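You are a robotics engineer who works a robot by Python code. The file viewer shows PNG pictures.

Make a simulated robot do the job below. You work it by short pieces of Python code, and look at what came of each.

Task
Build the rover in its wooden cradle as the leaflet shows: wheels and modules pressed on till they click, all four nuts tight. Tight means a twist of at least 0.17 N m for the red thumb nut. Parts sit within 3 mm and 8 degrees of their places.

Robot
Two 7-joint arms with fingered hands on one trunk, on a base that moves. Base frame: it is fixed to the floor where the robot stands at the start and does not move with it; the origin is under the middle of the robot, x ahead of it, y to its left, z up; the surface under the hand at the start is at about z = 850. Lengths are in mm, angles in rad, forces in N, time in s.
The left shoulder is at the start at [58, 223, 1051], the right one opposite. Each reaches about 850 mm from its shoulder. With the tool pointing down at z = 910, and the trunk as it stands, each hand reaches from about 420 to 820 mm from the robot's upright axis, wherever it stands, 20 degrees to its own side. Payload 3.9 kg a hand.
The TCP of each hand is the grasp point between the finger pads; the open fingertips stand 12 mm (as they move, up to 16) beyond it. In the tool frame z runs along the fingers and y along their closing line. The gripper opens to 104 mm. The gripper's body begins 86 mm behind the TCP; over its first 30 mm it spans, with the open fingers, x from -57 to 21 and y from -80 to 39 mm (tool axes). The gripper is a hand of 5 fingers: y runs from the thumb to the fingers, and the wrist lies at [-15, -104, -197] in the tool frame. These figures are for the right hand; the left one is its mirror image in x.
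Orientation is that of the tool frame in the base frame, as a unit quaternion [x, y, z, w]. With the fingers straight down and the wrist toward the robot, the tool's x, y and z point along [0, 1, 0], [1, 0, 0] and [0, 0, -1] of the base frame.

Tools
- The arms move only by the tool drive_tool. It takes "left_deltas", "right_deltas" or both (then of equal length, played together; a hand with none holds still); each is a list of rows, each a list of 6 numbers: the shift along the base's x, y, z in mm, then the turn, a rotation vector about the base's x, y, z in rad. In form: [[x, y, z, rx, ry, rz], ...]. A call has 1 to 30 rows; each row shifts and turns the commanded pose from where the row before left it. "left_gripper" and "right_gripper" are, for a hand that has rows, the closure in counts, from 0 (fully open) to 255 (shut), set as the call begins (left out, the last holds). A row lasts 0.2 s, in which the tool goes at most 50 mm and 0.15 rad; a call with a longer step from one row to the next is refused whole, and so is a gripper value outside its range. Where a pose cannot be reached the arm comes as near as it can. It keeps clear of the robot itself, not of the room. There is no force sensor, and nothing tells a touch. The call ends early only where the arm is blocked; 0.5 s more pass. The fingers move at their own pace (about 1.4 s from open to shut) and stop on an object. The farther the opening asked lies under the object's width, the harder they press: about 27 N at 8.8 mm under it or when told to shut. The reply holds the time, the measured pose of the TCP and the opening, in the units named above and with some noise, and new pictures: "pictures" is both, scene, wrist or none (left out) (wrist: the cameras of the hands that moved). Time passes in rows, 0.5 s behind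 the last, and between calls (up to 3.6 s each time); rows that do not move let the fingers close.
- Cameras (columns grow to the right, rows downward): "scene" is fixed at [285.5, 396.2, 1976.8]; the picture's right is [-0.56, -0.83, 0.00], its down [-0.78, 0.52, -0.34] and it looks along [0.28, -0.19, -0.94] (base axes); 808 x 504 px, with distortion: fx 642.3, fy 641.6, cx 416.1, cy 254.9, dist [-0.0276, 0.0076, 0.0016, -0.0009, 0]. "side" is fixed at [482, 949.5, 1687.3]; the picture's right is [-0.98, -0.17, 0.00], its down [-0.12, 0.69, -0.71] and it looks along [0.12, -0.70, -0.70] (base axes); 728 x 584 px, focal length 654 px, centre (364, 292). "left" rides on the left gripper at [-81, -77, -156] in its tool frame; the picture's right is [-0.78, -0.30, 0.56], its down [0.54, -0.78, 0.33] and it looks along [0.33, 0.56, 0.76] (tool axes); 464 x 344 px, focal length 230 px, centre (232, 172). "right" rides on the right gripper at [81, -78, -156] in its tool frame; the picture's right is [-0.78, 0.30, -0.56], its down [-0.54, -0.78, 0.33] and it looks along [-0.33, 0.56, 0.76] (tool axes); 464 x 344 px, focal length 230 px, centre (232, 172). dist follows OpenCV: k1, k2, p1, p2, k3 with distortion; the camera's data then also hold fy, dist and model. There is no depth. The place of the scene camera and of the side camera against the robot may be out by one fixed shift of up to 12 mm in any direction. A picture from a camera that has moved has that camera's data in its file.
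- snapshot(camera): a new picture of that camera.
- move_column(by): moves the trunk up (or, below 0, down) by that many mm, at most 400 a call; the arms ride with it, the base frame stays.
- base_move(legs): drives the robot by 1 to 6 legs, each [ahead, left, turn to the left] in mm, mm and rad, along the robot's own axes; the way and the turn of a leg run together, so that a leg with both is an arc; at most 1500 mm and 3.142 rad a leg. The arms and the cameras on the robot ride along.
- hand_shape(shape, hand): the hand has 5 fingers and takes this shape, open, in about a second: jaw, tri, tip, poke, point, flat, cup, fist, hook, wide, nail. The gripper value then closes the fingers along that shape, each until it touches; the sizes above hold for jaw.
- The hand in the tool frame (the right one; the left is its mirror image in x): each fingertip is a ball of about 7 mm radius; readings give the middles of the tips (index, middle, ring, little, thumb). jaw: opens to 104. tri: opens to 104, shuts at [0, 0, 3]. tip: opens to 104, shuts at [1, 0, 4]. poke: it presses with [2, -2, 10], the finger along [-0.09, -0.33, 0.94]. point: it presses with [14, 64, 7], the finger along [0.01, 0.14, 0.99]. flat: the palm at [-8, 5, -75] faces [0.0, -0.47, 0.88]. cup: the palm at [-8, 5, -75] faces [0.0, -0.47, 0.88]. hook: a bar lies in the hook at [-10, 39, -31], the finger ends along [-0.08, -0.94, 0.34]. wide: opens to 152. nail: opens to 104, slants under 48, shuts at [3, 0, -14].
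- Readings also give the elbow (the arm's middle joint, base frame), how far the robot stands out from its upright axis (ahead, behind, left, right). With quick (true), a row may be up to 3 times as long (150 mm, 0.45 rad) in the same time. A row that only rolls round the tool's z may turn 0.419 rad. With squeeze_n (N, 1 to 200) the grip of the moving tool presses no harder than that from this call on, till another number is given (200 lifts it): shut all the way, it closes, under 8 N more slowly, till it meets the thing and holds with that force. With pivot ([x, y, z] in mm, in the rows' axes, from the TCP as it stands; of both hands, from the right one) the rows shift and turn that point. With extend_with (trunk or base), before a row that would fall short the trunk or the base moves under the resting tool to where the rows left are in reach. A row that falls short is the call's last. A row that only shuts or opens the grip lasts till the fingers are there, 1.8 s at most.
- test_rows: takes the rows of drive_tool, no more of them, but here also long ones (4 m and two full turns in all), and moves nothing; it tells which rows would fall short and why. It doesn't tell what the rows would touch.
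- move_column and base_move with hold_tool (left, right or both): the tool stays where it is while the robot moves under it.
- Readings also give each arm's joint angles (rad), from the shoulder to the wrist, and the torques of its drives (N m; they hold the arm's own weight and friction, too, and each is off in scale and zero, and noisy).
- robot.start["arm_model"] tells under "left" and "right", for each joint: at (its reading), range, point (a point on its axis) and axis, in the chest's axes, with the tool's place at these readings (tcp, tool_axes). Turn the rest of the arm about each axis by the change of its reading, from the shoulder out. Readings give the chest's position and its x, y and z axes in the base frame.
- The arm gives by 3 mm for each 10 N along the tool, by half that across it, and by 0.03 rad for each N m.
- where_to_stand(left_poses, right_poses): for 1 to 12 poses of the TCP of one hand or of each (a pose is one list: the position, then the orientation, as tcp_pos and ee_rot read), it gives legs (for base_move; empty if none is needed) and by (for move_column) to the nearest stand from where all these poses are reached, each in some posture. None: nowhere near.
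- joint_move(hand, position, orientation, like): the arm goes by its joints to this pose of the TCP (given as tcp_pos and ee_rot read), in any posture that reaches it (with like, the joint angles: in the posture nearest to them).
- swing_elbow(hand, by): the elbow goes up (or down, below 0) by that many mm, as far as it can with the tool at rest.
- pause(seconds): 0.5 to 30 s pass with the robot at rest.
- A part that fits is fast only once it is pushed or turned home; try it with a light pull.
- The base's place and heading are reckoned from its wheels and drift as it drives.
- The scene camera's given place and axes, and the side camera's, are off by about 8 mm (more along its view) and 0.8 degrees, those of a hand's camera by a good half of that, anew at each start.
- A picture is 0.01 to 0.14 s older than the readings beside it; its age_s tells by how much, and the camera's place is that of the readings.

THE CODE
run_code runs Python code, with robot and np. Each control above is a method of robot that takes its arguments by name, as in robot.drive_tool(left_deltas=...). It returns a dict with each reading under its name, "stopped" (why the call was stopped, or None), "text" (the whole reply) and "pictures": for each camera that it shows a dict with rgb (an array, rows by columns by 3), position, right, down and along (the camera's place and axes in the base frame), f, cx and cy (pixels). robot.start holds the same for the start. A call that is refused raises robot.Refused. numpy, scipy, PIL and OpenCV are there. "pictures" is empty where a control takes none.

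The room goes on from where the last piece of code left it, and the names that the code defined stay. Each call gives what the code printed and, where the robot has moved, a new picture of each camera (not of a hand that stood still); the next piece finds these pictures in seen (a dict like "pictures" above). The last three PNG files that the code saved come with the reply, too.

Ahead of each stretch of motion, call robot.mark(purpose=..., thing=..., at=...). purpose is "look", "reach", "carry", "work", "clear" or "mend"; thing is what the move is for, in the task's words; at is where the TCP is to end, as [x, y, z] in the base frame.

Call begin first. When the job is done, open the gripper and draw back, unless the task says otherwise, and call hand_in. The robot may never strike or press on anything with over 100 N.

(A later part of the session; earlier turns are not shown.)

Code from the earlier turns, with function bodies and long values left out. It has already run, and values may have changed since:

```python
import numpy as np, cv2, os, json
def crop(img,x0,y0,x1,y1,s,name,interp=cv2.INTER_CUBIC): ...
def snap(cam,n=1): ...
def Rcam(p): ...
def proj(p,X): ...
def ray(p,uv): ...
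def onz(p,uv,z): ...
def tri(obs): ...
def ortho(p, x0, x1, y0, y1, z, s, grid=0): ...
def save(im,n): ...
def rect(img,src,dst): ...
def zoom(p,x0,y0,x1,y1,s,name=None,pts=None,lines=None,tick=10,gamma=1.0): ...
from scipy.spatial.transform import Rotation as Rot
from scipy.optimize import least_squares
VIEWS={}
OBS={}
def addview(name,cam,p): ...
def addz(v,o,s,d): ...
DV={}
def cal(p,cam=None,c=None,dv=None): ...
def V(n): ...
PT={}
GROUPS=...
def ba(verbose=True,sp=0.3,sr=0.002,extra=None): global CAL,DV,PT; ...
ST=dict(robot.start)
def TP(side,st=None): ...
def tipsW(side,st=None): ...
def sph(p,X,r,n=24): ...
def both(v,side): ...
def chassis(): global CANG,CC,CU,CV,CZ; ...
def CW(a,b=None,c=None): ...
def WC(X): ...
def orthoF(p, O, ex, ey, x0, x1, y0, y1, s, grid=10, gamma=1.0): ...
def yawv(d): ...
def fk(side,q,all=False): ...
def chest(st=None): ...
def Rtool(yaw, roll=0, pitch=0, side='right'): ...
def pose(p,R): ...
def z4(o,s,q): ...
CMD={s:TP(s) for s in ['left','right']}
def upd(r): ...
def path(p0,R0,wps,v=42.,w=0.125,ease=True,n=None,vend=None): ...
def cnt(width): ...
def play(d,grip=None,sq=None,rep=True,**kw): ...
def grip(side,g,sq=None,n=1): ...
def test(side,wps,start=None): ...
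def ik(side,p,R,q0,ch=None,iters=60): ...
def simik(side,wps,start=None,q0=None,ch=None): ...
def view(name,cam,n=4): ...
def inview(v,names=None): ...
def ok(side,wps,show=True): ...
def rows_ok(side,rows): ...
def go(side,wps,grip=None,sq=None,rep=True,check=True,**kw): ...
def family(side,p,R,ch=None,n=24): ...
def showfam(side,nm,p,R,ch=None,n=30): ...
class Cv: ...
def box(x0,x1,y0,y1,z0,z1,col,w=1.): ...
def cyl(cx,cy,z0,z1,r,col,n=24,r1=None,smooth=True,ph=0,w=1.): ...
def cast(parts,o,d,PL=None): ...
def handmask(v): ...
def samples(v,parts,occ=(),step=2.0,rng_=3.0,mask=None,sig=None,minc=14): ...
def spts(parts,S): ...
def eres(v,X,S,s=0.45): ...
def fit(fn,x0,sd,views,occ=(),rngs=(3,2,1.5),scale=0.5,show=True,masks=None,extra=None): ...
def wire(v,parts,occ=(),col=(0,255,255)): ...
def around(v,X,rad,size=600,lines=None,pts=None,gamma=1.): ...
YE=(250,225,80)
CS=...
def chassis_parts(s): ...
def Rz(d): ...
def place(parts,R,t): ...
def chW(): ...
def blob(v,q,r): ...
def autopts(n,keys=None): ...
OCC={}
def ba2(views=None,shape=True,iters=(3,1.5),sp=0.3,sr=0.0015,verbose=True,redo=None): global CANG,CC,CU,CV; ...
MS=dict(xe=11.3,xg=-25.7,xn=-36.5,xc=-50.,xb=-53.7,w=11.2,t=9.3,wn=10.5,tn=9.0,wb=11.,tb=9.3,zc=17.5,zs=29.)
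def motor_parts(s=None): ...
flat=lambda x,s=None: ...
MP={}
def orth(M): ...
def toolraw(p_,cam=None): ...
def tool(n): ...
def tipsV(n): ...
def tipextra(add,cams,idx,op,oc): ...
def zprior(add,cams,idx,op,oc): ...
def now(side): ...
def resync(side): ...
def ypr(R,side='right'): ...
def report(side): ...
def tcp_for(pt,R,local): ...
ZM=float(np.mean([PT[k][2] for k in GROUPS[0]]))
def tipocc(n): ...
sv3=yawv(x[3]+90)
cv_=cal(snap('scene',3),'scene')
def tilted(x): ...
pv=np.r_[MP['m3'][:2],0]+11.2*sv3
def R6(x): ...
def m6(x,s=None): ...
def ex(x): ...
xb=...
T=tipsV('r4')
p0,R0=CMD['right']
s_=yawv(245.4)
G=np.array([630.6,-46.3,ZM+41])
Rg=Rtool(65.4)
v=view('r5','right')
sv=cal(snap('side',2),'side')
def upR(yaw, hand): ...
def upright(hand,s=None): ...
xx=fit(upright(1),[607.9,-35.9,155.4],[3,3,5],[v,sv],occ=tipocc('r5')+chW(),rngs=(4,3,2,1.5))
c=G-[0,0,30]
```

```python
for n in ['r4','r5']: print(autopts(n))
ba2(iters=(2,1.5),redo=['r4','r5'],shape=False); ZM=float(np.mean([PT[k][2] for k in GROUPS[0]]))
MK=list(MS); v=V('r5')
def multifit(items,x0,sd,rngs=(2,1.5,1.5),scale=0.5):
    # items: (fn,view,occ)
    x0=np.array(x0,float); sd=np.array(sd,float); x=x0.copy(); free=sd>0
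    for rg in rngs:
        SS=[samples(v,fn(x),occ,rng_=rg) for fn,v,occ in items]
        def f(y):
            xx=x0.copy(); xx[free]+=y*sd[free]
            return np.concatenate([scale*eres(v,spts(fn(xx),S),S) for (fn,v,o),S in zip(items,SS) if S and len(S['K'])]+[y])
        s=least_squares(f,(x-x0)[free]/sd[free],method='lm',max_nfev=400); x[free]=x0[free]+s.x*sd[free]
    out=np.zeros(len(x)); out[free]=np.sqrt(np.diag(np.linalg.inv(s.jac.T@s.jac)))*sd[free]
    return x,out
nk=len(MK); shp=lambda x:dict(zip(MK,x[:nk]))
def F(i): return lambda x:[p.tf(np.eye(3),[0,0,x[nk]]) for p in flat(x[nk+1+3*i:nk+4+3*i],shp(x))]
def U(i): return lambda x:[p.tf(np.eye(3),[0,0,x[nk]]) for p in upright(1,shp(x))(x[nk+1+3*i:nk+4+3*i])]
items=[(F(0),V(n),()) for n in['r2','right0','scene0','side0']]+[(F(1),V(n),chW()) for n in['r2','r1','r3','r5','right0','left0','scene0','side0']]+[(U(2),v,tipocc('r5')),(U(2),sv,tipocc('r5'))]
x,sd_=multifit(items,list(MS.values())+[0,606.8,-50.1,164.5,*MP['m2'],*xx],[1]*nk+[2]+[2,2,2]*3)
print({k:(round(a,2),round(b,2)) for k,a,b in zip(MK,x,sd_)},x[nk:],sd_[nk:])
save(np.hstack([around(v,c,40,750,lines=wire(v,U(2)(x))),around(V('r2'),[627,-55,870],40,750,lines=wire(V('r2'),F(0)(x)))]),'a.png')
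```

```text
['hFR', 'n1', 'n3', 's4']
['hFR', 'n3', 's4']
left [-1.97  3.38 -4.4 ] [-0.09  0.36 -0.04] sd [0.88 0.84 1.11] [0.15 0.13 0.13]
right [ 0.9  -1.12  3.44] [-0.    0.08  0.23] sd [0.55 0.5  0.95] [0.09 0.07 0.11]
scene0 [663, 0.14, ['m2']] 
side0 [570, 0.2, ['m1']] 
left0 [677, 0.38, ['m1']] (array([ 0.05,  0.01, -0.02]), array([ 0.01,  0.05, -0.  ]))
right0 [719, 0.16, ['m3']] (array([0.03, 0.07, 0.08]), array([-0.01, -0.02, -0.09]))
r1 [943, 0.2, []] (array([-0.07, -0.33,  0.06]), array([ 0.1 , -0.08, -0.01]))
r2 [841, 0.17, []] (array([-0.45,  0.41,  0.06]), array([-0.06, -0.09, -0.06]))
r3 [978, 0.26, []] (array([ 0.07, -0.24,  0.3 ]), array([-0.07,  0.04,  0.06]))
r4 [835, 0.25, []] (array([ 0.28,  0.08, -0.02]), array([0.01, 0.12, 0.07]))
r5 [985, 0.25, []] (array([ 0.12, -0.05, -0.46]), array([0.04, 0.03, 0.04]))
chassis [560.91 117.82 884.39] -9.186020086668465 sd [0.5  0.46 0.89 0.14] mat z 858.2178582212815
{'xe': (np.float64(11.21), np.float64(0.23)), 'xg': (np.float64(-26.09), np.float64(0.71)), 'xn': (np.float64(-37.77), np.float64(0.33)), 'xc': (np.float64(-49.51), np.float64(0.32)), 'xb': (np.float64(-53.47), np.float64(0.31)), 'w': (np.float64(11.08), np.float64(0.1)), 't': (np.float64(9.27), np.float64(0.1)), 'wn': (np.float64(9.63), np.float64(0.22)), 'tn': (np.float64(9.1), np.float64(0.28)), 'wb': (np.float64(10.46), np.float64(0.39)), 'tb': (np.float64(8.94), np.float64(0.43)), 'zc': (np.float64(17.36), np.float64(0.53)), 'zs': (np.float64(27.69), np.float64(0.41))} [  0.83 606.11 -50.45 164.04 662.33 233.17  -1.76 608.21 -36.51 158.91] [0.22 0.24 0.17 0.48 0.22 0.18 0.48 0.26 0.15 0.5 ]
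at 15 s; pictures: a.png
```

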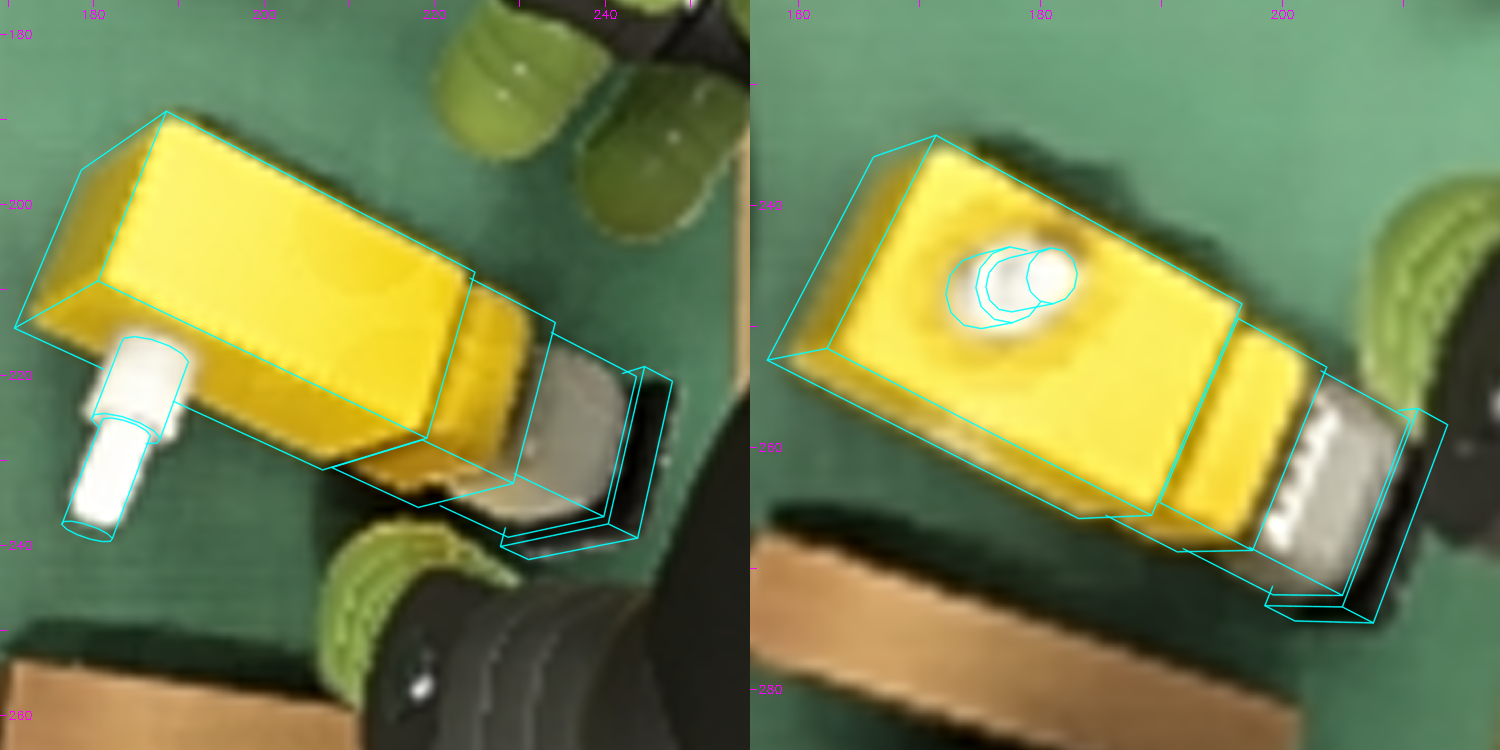

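```python
MS.update(xe=11.2,xg=-26.,xn=-36.6,xc=-49.6,xb=-53.6,w=11.1,t=9.3,wn=9.8,tn=9.1,wb=10.5,tb=9.0,zc=17.3,zs=27.6)
def motor_parts(s=None):
    s=s or MS
    return [box(s['xg'],s['xe'],-s['w'],s['w'],-s['t'],s['t'],YE),box(s['xn'],s['xg']-.3,-s['wn'],s['wn'],-s['tn'],s['tn'],YE,0.15),box(s['xc'],s['xn'],-9.3,9.3,-8,8,(200,200,200),0),
            box(s['xb'],s['xc'],-s['wb'],s['wb'],-s['tb'],s['tb'],(35,35,35),0.5),cyl(0,0,s['t'],s['zc'],4.2,(290,290,290),12),cyl(0,0,s['zc'],s['zs'],2.7,(290,290,290),12)]
ZM=859.0; MP['m2']=x[nk+4:nk+7]; mu=x[nk+7:nk+10]
CMD['right']=(now('right')[0],CMD['right'][1])
Rg=Rtool(mu[2]-90); G=np.r_[mu[:2],ZM+22]-14.5*yawv(mu[2])
go('right',[(G+[0,0,10],Rg,2),(G,Rg,2)],v=10)
grip('right',255,sq=15)
print(ST['right_fingertips'])
v=view('r6','right'); 
save(around(v,G,50,750),'a.png')
```

```text
right t=16.7 at [622.53 -41.19 882.93] err [0.78 0.54 1.93] rot err [-0.06  0.18  0.03] read-cam [-0.93 -0.51 -0.73] w 37.9 stop None
right t=18.7 at [623.11 -41.13 881.44] err [1.37 0.61 0.44] rot err [-0.07  0.22  0.02] read-cam [-1.01 -0.67  0.26] w 15.7 stop None
[[8.3, 12.6, 3.9], [-8.8, 13.2, 3.7], [-25.0, -7.2, -60.2], [-36.5, -7.7, -67.1], [0.3, -15.0, 2.0]]
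at 19 s; pictures: scene, right, side, a.png
```

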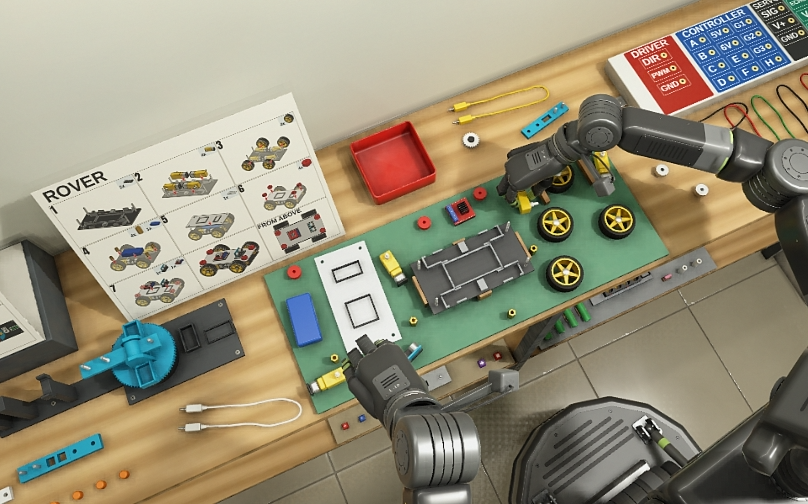

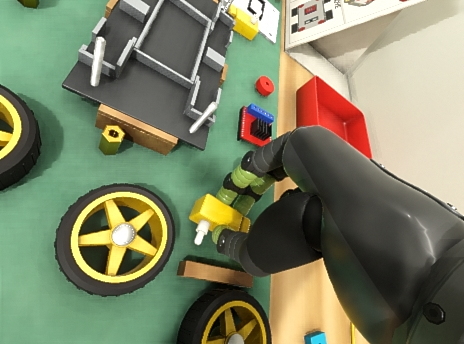

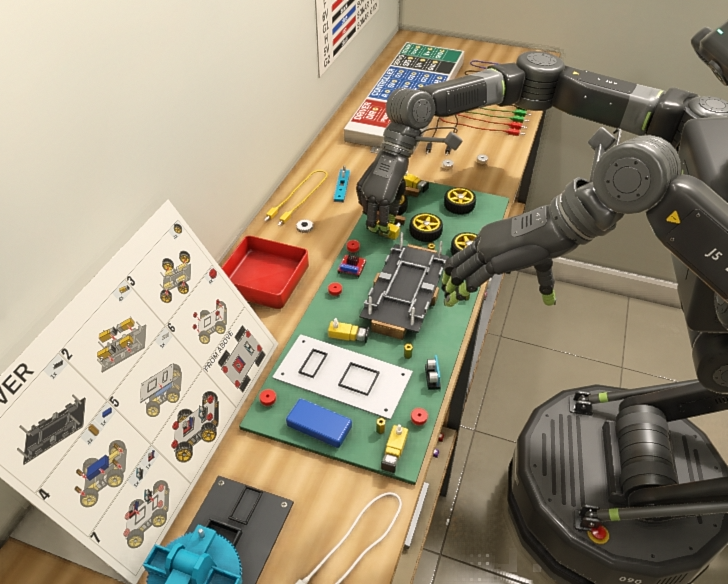

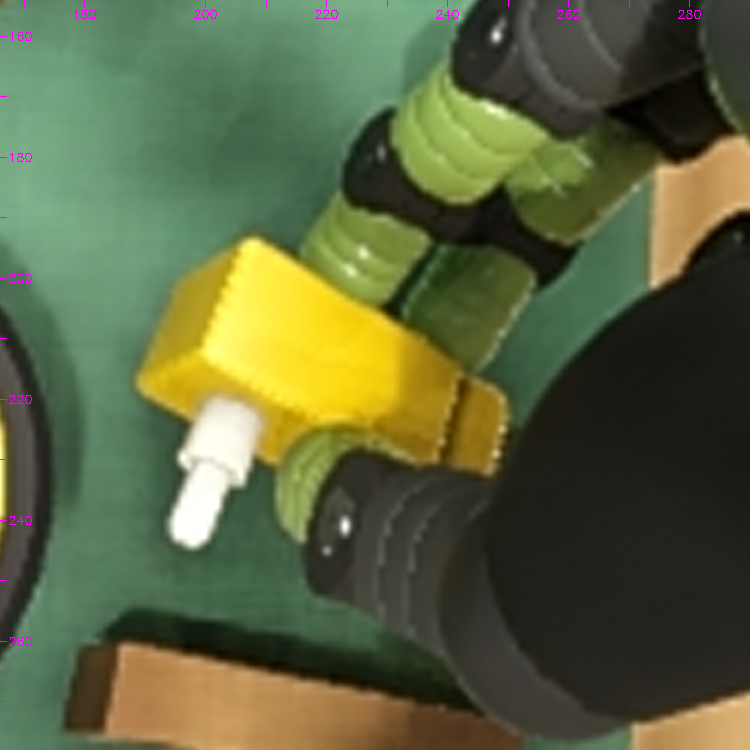

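```python
def fingocc(n):
    T=tipsV(n); p,R=tool(n); out=[]
    for i in(0,1):
        Rf=R@Rot.from_euler('x',35,degrees=True).as_matrix(); out.append(cyl(0,0,-40,5,7.2,(120,150,60),12,w=0).tf(Rf,T[i]))
    out.append(cyl(0,0,-40,6,8.5,(110,135,60),12,w=0).tf(R,T[4])); return out
def handmask(v):
    m=np.zeros(v['rgb'].shape[:2],np.uint8); cam=v['cam']
    if cam not in('left','right'): return m
    st=v['st']; poly=np.array([[464,344],[464,200],[372,150],[302,120],[280,135],[268,180],[250,205],[243,225],[238,280],[280,290],[330,275],[360,344]])
    if cam=='left': poly=np.c_[464-poly[:,0],poly[:,1]-3]
    cv2.fillPoly(m,[poly.astype(np.int32)],1)
    raw=VIEWS[v['name']] if 'name' in v else v
    p,R=toolraw(raw,cam); vv=cal(raw,cam); sg=1 if cam=='right' else -1
    for i,t in enumerate(np.array(st[cam+'_fingertips'])):
        if t[2]<-30: continue
        base=np.array([sg*5,0.3*t[1]-38,-85.]) if i==4 else np.array([t[0]*1.2,0.45*t[1]+32,-42.])
        for u in np.linspace(0,1,12):
            cv2.fillPoly(m,[sph(vv,p+R@(t+(base-t)*u),(9.0 if i==4 else 7.3)+5*u).round().astype(np.int32)],1)
    return m
for n in VIEWS: VIEWS[n]['name']=n
def addview(name,cam,p): 
    q=dict(p); q['cam']=cam; q['name']=name; VIEWS[name]=q; OBS.setdefault(name,{})
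def camfit(n,parts=None,occ=(),sp=0.4,sr=0.002,rngs=(3,2,1.5),show=True):
    """refine the view's own correction against the known chassis"""
    parts=parts or chW(); cam=VIEWS[n]['cam']; s_=np.array([sp]*3+[sr]*3); y=DV.get(n,np.zeros(6))/s_
    for rg in rngs:
        S=samples(cal(VIEWS[n],dv=y*s_),parts,occ,rng_=rg)
        if not S or len(S['K'])<20: print('too few edges'); return V(n)
        X=spts(parts,S); y=least_squares(lambda y:np.r_[0.45*eres(cal(VIEWS[n],dv=y*s_),X,S),y],y,method='lm').x
    DV[n]=y*s_; v=V(n)
    if show: print('camfit',n,len(X),'med',np.median(np.abs(((proj(v,X)-S['uv'])*S['n']).sum(1))).round(2),'tool shift',tool(n)[0]-toolraw(VIEWS[n])[0])
    return v
def inhand(n,partsfn,R0,t0,sd,occ=(),extra=None,rngs=(3,2,1.5),more=(),show=True):
    """fit a held part; R0,t0: its pose in the tool frame; returns the same, refined (turns about the tool axes through the TCP)"""
    p,R=tool(n); pp=partsfn
    def T(x): D=Rot.from_rotvec(np.radians(x[3:])).as_matrix(); return D@R0,D@t0+x[:3]
    def fn(x): Rm,tm=T(x); return place(pp,R@Rm,p+R@tm)
    x=fit(fn,np.zeros(6),sd,[V(n)]+list(more),occ=occ,rngs=rngs,extra=extra,show=show); return (*T(x),fn(x))
v=camfit('r6'); xm=fit(upright(1),mu,[2,2,3],[v]); p,R=tool('r6')
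HR,Ht=R.T@upR(xm[2],1),R.T@(np.r_[xm[:2],ZM+MS['w']]-p); print(HR,Ht)
A0=np.degrees(CANG)
def pocket(i,j): # i=+1 far, j=+1 left -> motor pose
    return upR(A0+90*j,-i*j),CW(i*(CS['ai']+CS['ao'])/2,j*((CS['kb']+CS['be'])/2+21.2),MS['w'])
def toolfor(Rm,tm,HR,Ht): R=Rm@HR.T; return tm-R@Ht,R
Pt,Rt=toolfor(*pocket(-1,1),HR,Ht); print(Pt,ypr(Rt))
robot.mark(purpose="carry",thing="first motor",at=Pt.round().tolist())
p0,R0=CMD['right']
go('right',[(p0+[0,0,40],R0,2),(p0+[-12,25,72],Rz(-10)@R0),(Pt+[5,-25,52],Rz(6)@Rt),(Pt+[0,0,22],Rt,2.5)])
v=view('r7','right')
save(around(v,Pt+[0,0,5],70,1000),'a.png')
```

```text
camfit r6 949 med 0.25 tool shift [-0.57  0.33  0.02]
fit [608.65 -36.97 160.74] sd [0.17 0.16 0.67] [(91, 0.21)]
[[ 1.   -0.   -0.03]
 [-0.03  0.   -1.  ]
 [ 0.    1.    0.  ]] [14.28 -1.38 11.43]
[530.99 169.94 906.85] [-10.99   0.19   0.26]
right t=22.4 at [532.22 169.27 928.95] err [ 1.23 -0.67  0.1 ] rot err [ 0.01  0.1  -0.17] read-cam [-1.72 -1.17 -0.25] w 15.3 stop None
at 22 s; pictures: scene, right, side, a.png
```

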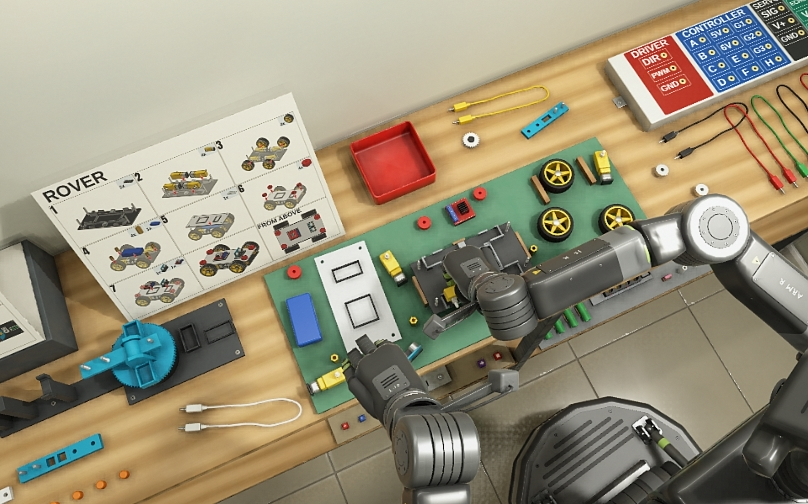

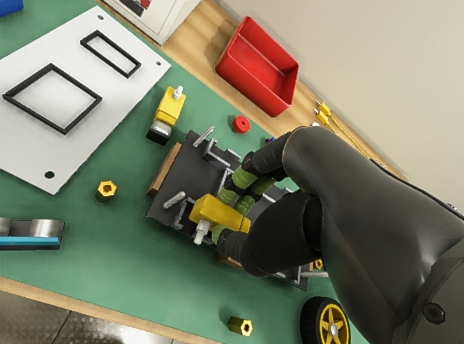

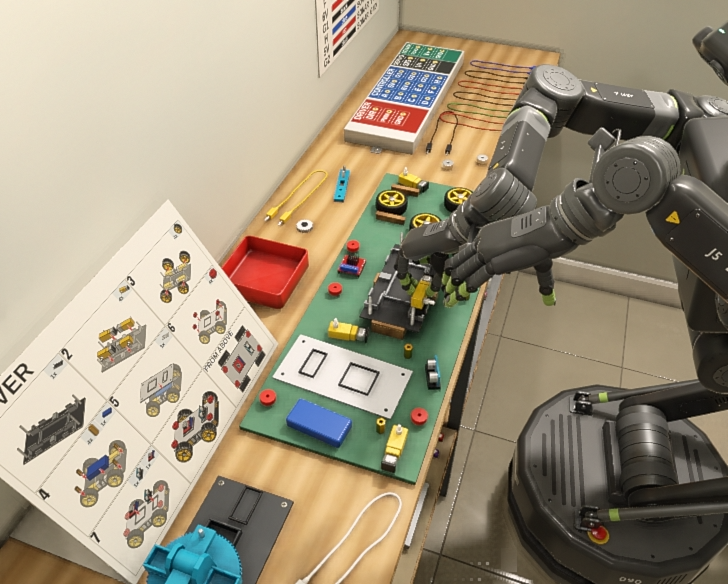

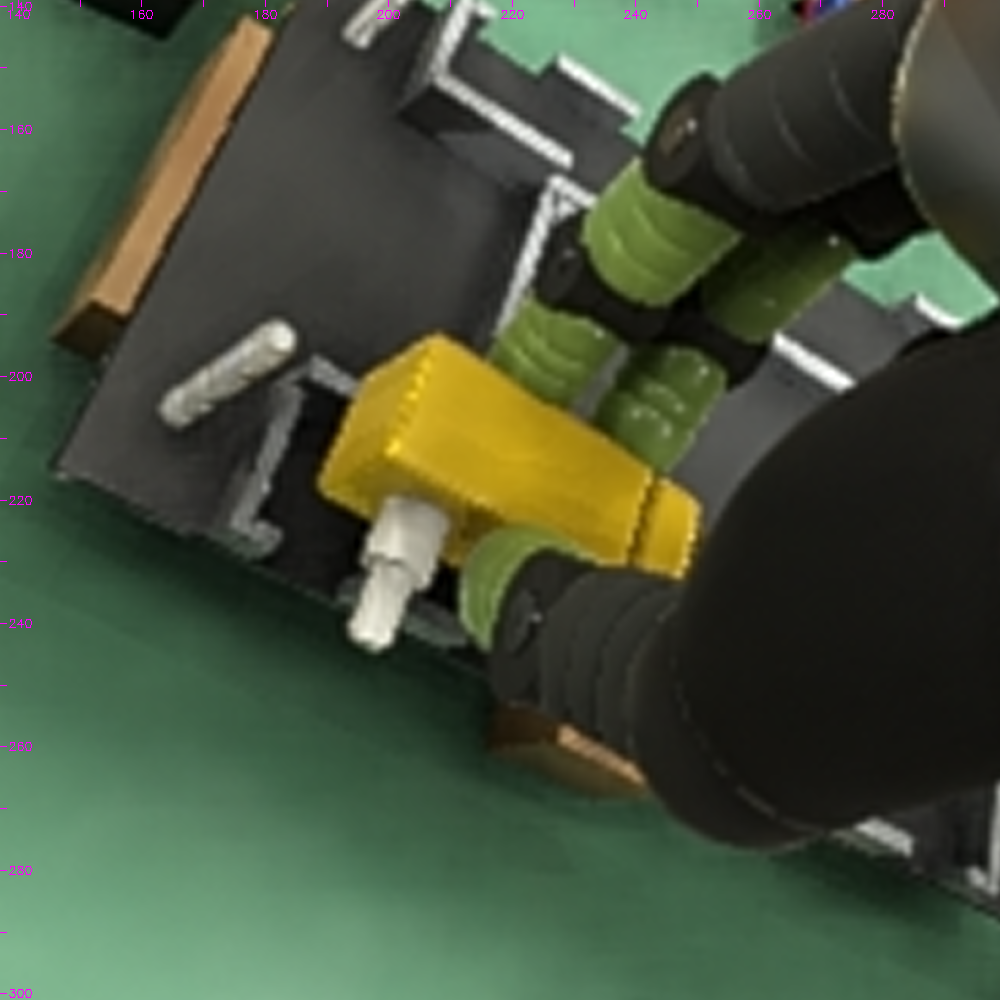

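```python
def fixed(c,n=3):
    q=cal(snap(c,n),c); q['cam']=c; return q
def heldparts(n,parts,HR,Ht): p,R=tool(n); return place(parts,R@HR,p+R@Ht)
OCC['r7']=heldparts('r7',motor_parts(),HR,Ht); print(autopts('r7'),autopts('r6'))
ba2(iters=(2,1.5),redo=['r6','r7'],shape=False); A0=np.degrees(CANG)
sv,cv_=fixed('side'),fixed('scene'); v=V('r7')
HR,Ht,pp=inhand('r7',motor_parts(),HR,Ht,[1.5,.5,.7,2,1.5,2],occ=fingocc('r7')+chW(),more=[sv])
def moterr(n,HR,Ht,i,j):
    p,R=tool(n); Rm,tm=pocket(i,j); Ra,ta=R@HR,p+R@Ht; B=np.array([CV,CU,CZ])
    print('shaft err (a,b,c)',B@(ta-tm),'gear end',B@(ta+Ra@[11,0,0]-tm-Rm@[11,0,0]),'cap end',B@(ta+Ra@[-53,0,0]-tm-Rm@[-53,0,0]),'rot',np.degrees(B@Rot.from_matrix(Ra@Rm.T).as_rotvec()))
moterr('r7',HR,Ht,-1,1); c=pp[0].v.mean(0)
save(np.hstack([around(v,c,50,600,lines=wire(v,pp+chW()),gamma=.8),around(sv,c,55,500,lines=wire(sv,pp+chW()),gamma=.8).repeat(1,0)[np.minimum(np.arange(600),499)],around(cv_,c,55,500,lines=wire(cv_,pp),gamma=.8)[np.minimum(np.arange(600),499)]]),'a.png')
```

```text
['hFL', 'hFR', 'hNR', 'n3', 's2', 's3'] ['hFL', 'hFR', 'n3', 's4']
left [-2.18  3.31 -3.92] [-0.07  0.38 -0.02] sd [0.86 0.82 0.98] [0.14 0.13 0.12]
right [ 0.89 -1.09  3.77] [-0.01  0.08  0.26] sd [0.52 0.47 0.7 ] [0.07 0.06 0.09]
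scene0 [663, 0.14, ['m2']] 
side0 [570, 0.2, ['m1']] 
left0 [677, 0.38, ['m1']] (array([ 0.04, -0.01, -0.02]), array([0.01, 0.05, 0.  ]))
right0 [719, 0.17, ['m3']] (array([0.  , 0.04, 0.09]), array([-0.  , -0.02, -0.09]))
r1 [943, 0.2, []] (array([ 0.  , -0.3 ,  0.07]), array([ 0.1 , -0.07, -0.01]))
r2 [841, 0.18, []] (array([-0.39,  0.49,  0.04]), array([-0.07, -0.08, -0.06]))
r3 [978, 0.26, []] (array([ 0.12, -0.17,  0.31]), array([-0.09,  0.06,  0.06]))
r4 [835, 0.24, []] (array([ 0.32,  0.14, -0.01]), array([-0.01,  0.14,  0.07]))
r5 [985, 0.25, []] (array([ 0.18,  0.  , -0.46]), array([0.02, 0.04, 0.03]))
r6 [949, 0.25, []] (array([-0.2 , -0.35, -0.11]), array([-0.01, -0.05,  0.03]))
r7 [345, 0.25, []] (array([-0.06,  0.1 ,  0.11]), array([ 0.06, -0.02, -0.01]))
chassis [561.27 117.84 884.16] -9.215985973461741 sd [0.3  0.32 0.79 0.11] mat z 858.0163589028652
fit [-0.72 -0.06  0.05  0.99 -0.61  2.49] sd [0.28 0.27 0.52 0.95 0.85 0.66] [(89, 0.34), (59, 0.38)]
shaft err (a,b,c) [ 1.42 -1.26 22.01] gear end [ 1.92 -1.27 21.9 ] cap end [-0.95 -1.2  22.55] rot [-0.56  1.08 -2.57]
at 22 s; pictures: a.png
```

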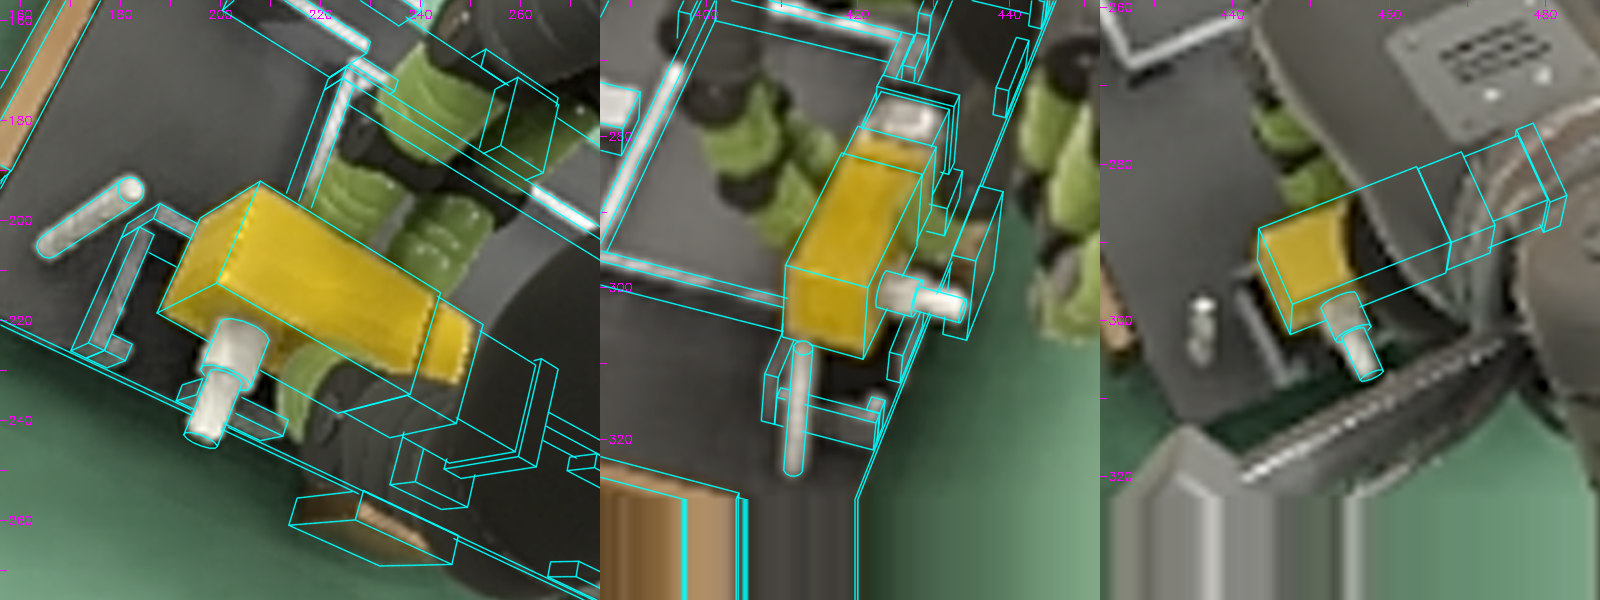

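```python
print(ST['right_fingertips'])
def corr(side,n,Pt,Rt):
    """command that brings the tool, as seen in view n, to (Pt,Rt)"""
    p,R=tool(n); pc,Rc=CMD[side]; return pc+(Pt-p),Rt@R.T@Rc
Pt,Rt=toolfor(*pocket(-1,1),HR,Ht)
go('right',[(*corr('right','r7',Pt+[0,0,16.5],Rt),2)])
v=view('r8','right'); v=camfit('r8',occ=heldparts('r8',motor_parts(),HR,Ht)); moterr('r8',HR,Ht,-1,1)
sv=fixed('side'); HR2,Ht2,pp=inhand('r8',motor_parts(),HR,Ht,[.5,.4,.5,1,1,1],occ=fingocc('r8')+chW(),more=[sv]); moterr('r8',HR2,Ht2,-1,1)
```

```text
[[8.0, 13.4, 3.6], [-8.8, 13.2, 3.7], [-25.1, -5.2, -64.9], [-36.5, -6.2, -70.7], [0.3, -15.0, 2.0]]
right t=23.4 at [531.73 171.63 924.19] err [1.57 0.36 0.96] rot err [ 0.07  0.06 -0.09] read-cam [-0.73  0.47 -0.59] w 14.9 stop None
camfit r8 294 med 0.24 tool shift [-0.94 -0.3  -0.19]
shaft err (a,b,c) [-0.85  0.53 17.32] gear end [-0.84  0.53 17.32] cap end [-0.9   0.53 17.33] rot [-0.01  0.11 -0.05]
fit [-0.2  -0.1   0.05  0.08 -0.32 -0.29] sd [0.22 0.22 0.38 0.71 0.7  0.55] [(92, 0.37), (63, 0.26)]
shaft err (a,b,c) [-1.03  0.25 17.19] gear end [-1.08  0.25 17.13] cap end [-0.81  0.25 17.5 ] rot [-0.33  0.18  0.24]
at 23 s; pictures: scene, right, side
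```

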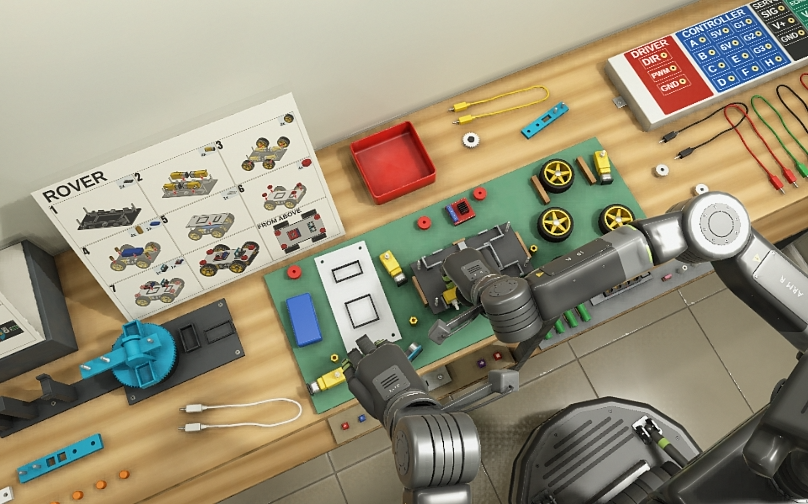

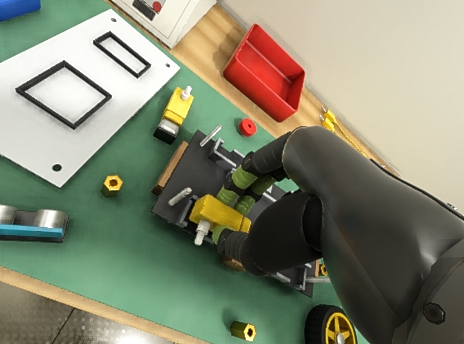

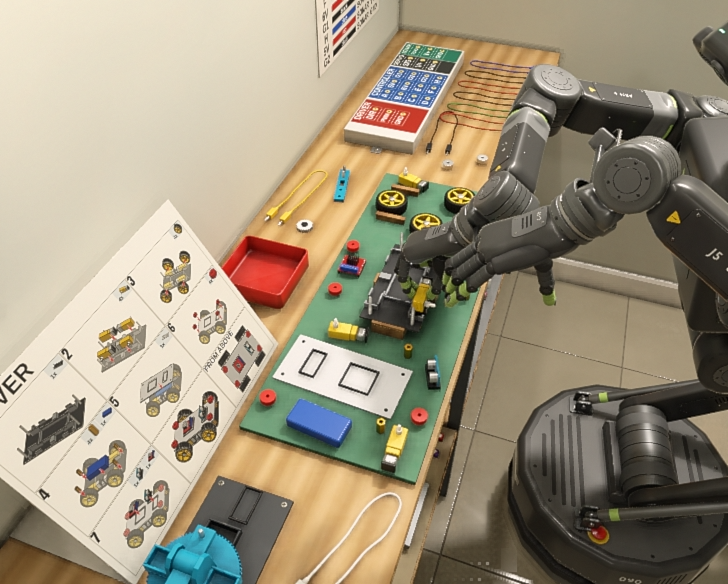

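```python
HR,Ht=HR2,Ht2; B=np.array([CV,CU,CZ]); p0,R0=CMD['right']
go('right',[(p0+np.array([0.3,-0.2,-4.5])@B,R0,1),(p0+np.array([1.2,-0.25,-7])@B,R0,1),(p0+np.array([1.1,-0.25,-13.5])@B,R0,2)])
v=view('r9','right'); v=camfit('r9',occ=heldparts('r9',motor_parts(),HR,Ht)); moterr('r9',HR,Ht,-1,1); print(ST['right_fingertips'])
sv=fixed('side'); HR2,Ht2,pp=inhand('r9',motor_parts(),HR,Ht,[.7,.7,1.5,3,3,2],occ=fingocc('r9')+chW(),more=[sv]); moterr('r9',HR2,Ht2,-1,1)
c=pp[0].v.mean(0); save(np.hstack([around(v,c,45,700,gamma=.8),around(sv,c,50,700,gamma=.8)]),'a.png')
```

```text
right t=24.6 at [531.82 171.23 913.01] err [0.61 0.38 3.28] rot err [ 0.2   0.04 -0.12] read-cam [-1.42 -0.33  0.39] w 15.1 stop None
camfit r9 283 med 0.24 tool shift [-0.12 -0.6   0.53]
shaft err (a,b,c) [-0.   -0.28  6.75] gear end [-0.05 -0.28  6.7 ] cap end [ 0.24 -0.28  6.99] rot [-0.26  0.02  0.26]
[[8.0, 13.4, 3.6], [-8.8, 13.2, 3.7], [-24.7, -3.9, -65.9], [-36.5, -6.2, -70.7], [0.0, -15.5, 2.7]]
fit [-0.05  0.13 -0.48  2.17 -0.71  0.14] sd [0.31 0.32 0.7  1.15 0.87 0.69] [(91, 0.25), (59, 0.37)]
shaft err (a,b,c) [-0.29 -0.48  7.11] gear end [-0.32 -0.48  6.92] cap end [-0.13 -0.47  8.02] rot [-0.99  2.19  0.15]
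at 25 s; pictures: scene, right, side, a.png
```

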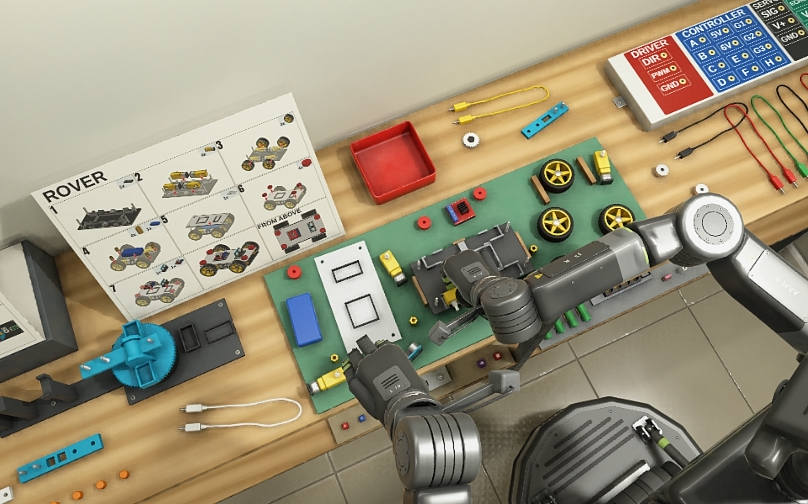

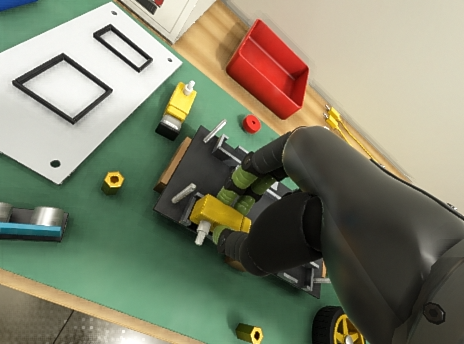

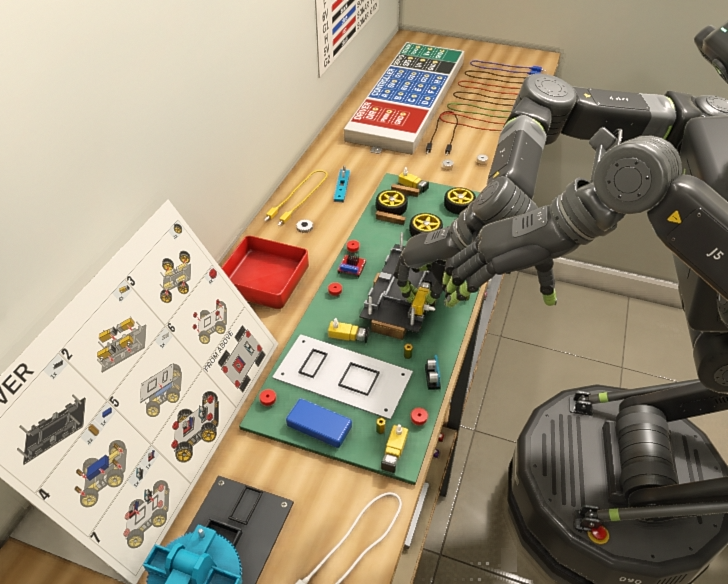

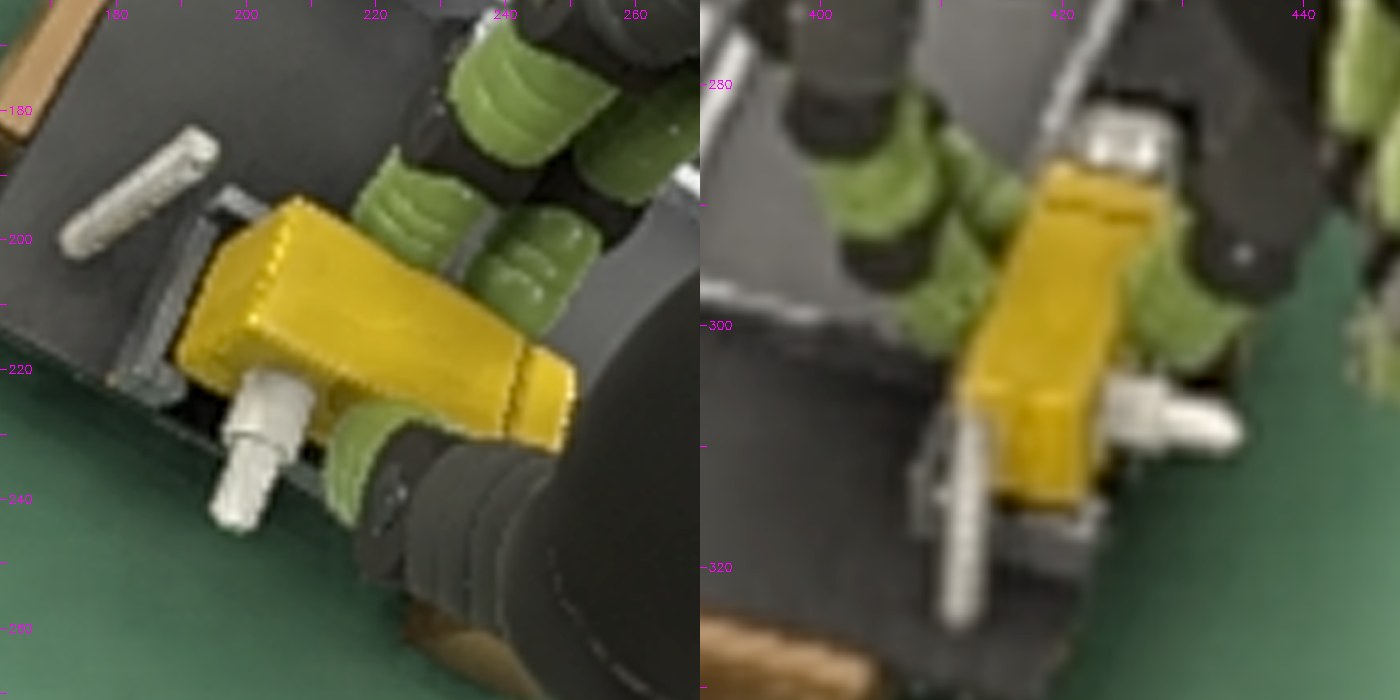

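```python
p0,R0=CMD['right']
go('right',[(p0+np.array([0,0.7,2.0])@B,R0,1),(p0+np.array([0,1.3,1.5])@B,R0,1),(p0+np.array([0,1.2,-2.0])@B,R0,2)])
def check(side,n,HR,Ht,i,j,pic=True):
    v=view(n,side); v=camfit(n,occ=heldparts(n,motor_parts(),HR,Ht)); moterr(n,HR,Ht,i,j); print(ST[side+'_fingertips'])
    sv=fixed('side'); HR2,Ht2,pp=inhand(n,motor_parts(),HR,Ht,[.7,.7,1.5,3,3,2],occ=fingocc(n)+chW(),more=[sv]); moterr(n,HR2,Ht2,i,j)
    c=pp[0].v.mean(0)
    if pic: save(np.hstack([around(v,c,45,600,gamma=.8),around(sv,c,50,600,gamma=.8)]),'a.png')
    return HR2,Ht2
check('right','r10',HR,Ht,-1,1);
```

```text
right t=26.0 at [533.85 173.   912.23] err [2.45 0.96 4.51] rot err [ 0.13 -0.05 -0.07] read-cam [-2.55 -0.4   1.37] w 15.4 stop None
camfit r10 282 med 0.24 tool shift [-1.37 -1.59  0.55]
shaft err (a,b,c) [0.66 0.58 5.94] gear end [0.63 0.58 5.85] cap end [0.81 0.58 6.35] rot [-0.45  0.04  0.16]
[[8.0, 13.4, 3.6], [-8.8, 13.2, 3.7], [-24.7, -3.9, -65.9], [-36.5, -6.2, -70.7], [-1.3, -14.9, 1.5]]
fit [ 0.    0.36 -0.84  3.87  1.17 -1.48] sd [0.33 0.32 0.7  1.21 1.17 0.82] [(81, 0.34), (58, 0.36)]
shaft err (a,b,c) [-0.12  0.75  7.16] gear end [-0.45  0.74  7.3 ] cap end [1.45 0.77 6.49] rot [0.67 3.9  1.72]
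at 26 s; pictures: scene, side, a.png
```

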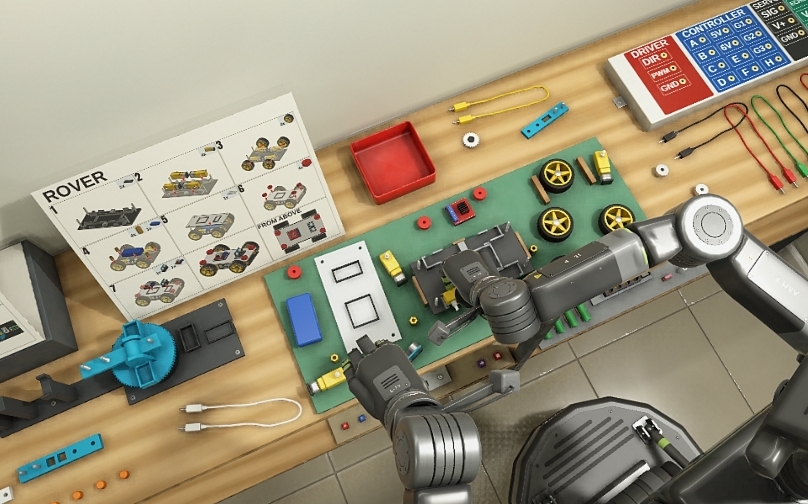

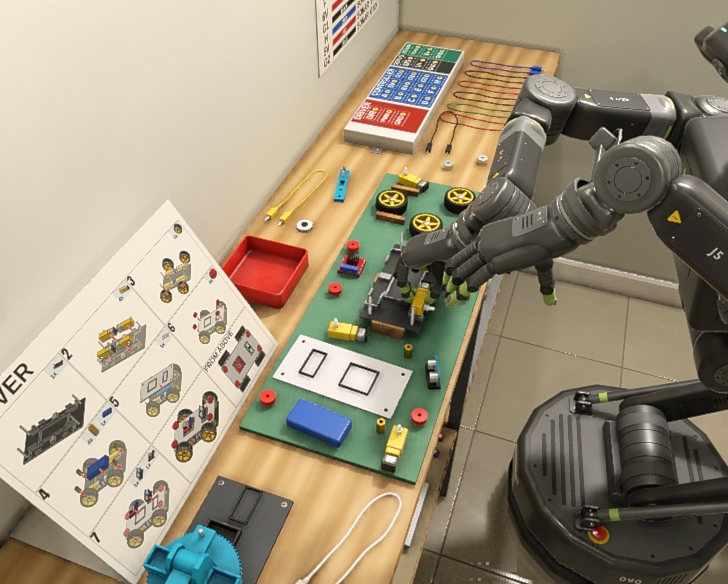

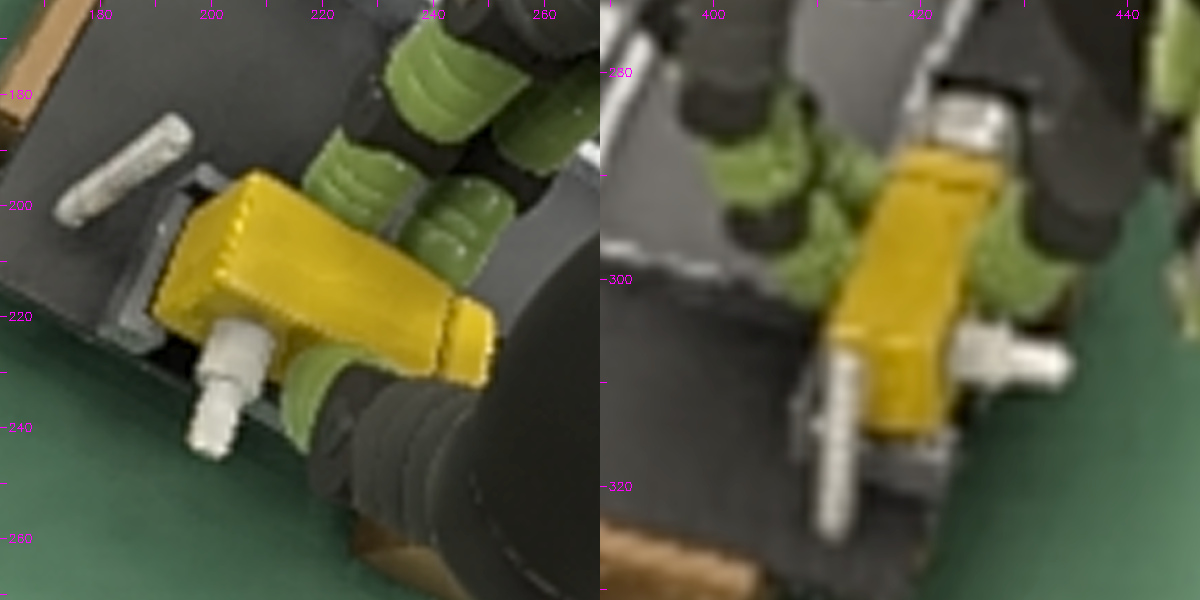

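```python
sv,cv_=fixed('side',4),fixed('scene',4); v=V('r10')
HR3,Ht3,pp=inhand('r10',motor_parts(),HR,Ht,[1.5,1.5,2,8,4,3],occ=fingocc('r10')+chW(),more=[sv],rngs=(3,2,2,1.5)); moterr('r10',HR3,Ht3,-1,1)
print('gearbox bottom corners',WC(pp[0].v)[np.argsort(WC(pp[0].v)[:,2])[:4]])
c=pp[0].v.mean(0); save(np.hstack([around(v,c,36,800,gamma=.7,lines=wire(v,pp+chW())),around(sv,c,36,800,gamma=.7,lines=wire(sv,pp+chW()))]),'a.png')
```

```text
fit [-0.01  0.34 -0.48  5.63  1.59 -1.26] sd [0.36 0.36 0.79 1.31 1.18 0.87] [(83, 0.32), (56, 0.33)]
shaft err (a,b,c) [-0.43  0.82  6.97] gear end [-0.72  0.81  7.19] cap end [0.94 0.85 5.9 ] rot [1.08 5.67 1.54]
gearbox bottom corners [[-30.44  36.33   5.59]
 [-31.4   73.51   6.34]
 [-48.94  35.82   7.42]
 [-49.9   73.     8.17]]
at 26 s; pictures: a.png
```

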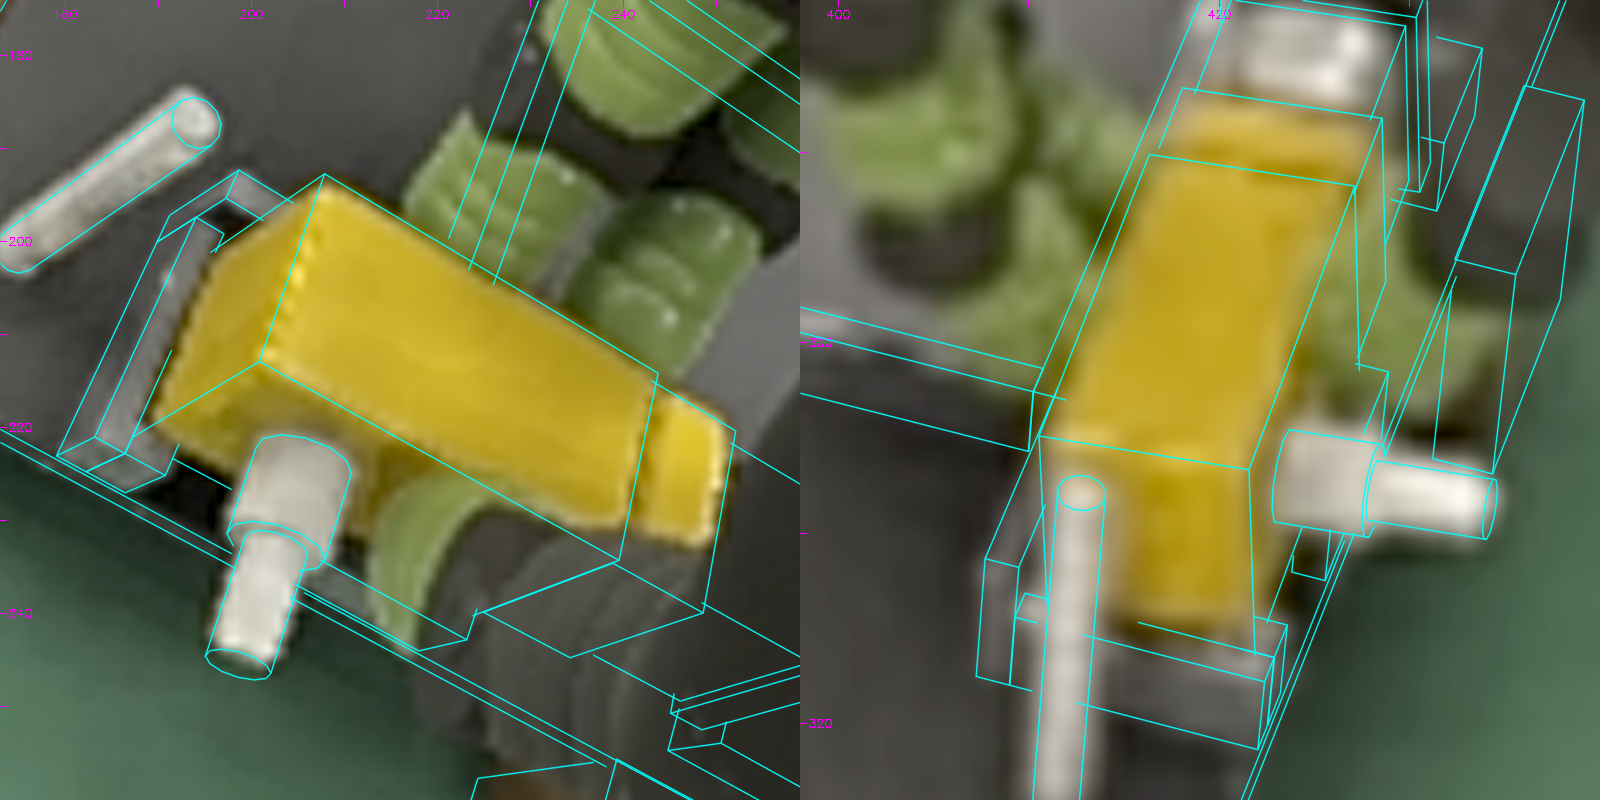

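```python
Rm,tm=pocket(-1,1); Pt,Rt=toolfor(Rm,tm+np.array([0.3,0,10.0])@B,HR3,Ht3)
p,R=tool('r10'); pc,Rc=CMD['right']
robot.mark(purpose="mend",thing="first motor",at=(Pt-[0,0,8]).round().tolist())
go('right',[(pc+[0,0,5],Rc,1),(Pt-[0.6,0.1,0.0],Rt@R.T@Rc,2)])
HR4,Ht4=check('right','r11',HR3,Ht3,-1,1)
```

```text
right t=27.3 at [532.28 171.93 917.77] err [1.19 1.16 1.55] rot err [-0.25 -0.05  0.15] read-cam [-1.28 -1.53 -0.17] w 15.2 stop None
camfit r11 308 med 0.25 tool shift [-1.39 -0.68  0.11]
shaft err (a,b,c) [-0.64  0.19 11.59] gear end [-0.72  0.19 11.53] cap end [-0.27  0.19 11.87] rot [-0.3   0.02  0.4 ]
[[8.0, 13.4, 3.6], [-8.8, 13.2, 3.7], [-24.7, -3.9, -65.9], [-36.5, -6.2, -70.7], [-0.2, -16.5, 3.2]]
fit [-0.05 -0.49  1.12 -5.71 -1.6   0.33] sd [0.28 0.3  0.64 1.09 0.9  0.68] [(90, 0.34), (70, 0.37)]
shaft err (a,b,c) [ 0.21 -0.19 10.02] gear end [ 0.24 -0.19  9.65] cap end [ 0.07 -0.16 11.8 ] rot [-1.93 -5.68 -0.06]
at 27 s; pictures: scene, right, side, a.png
```

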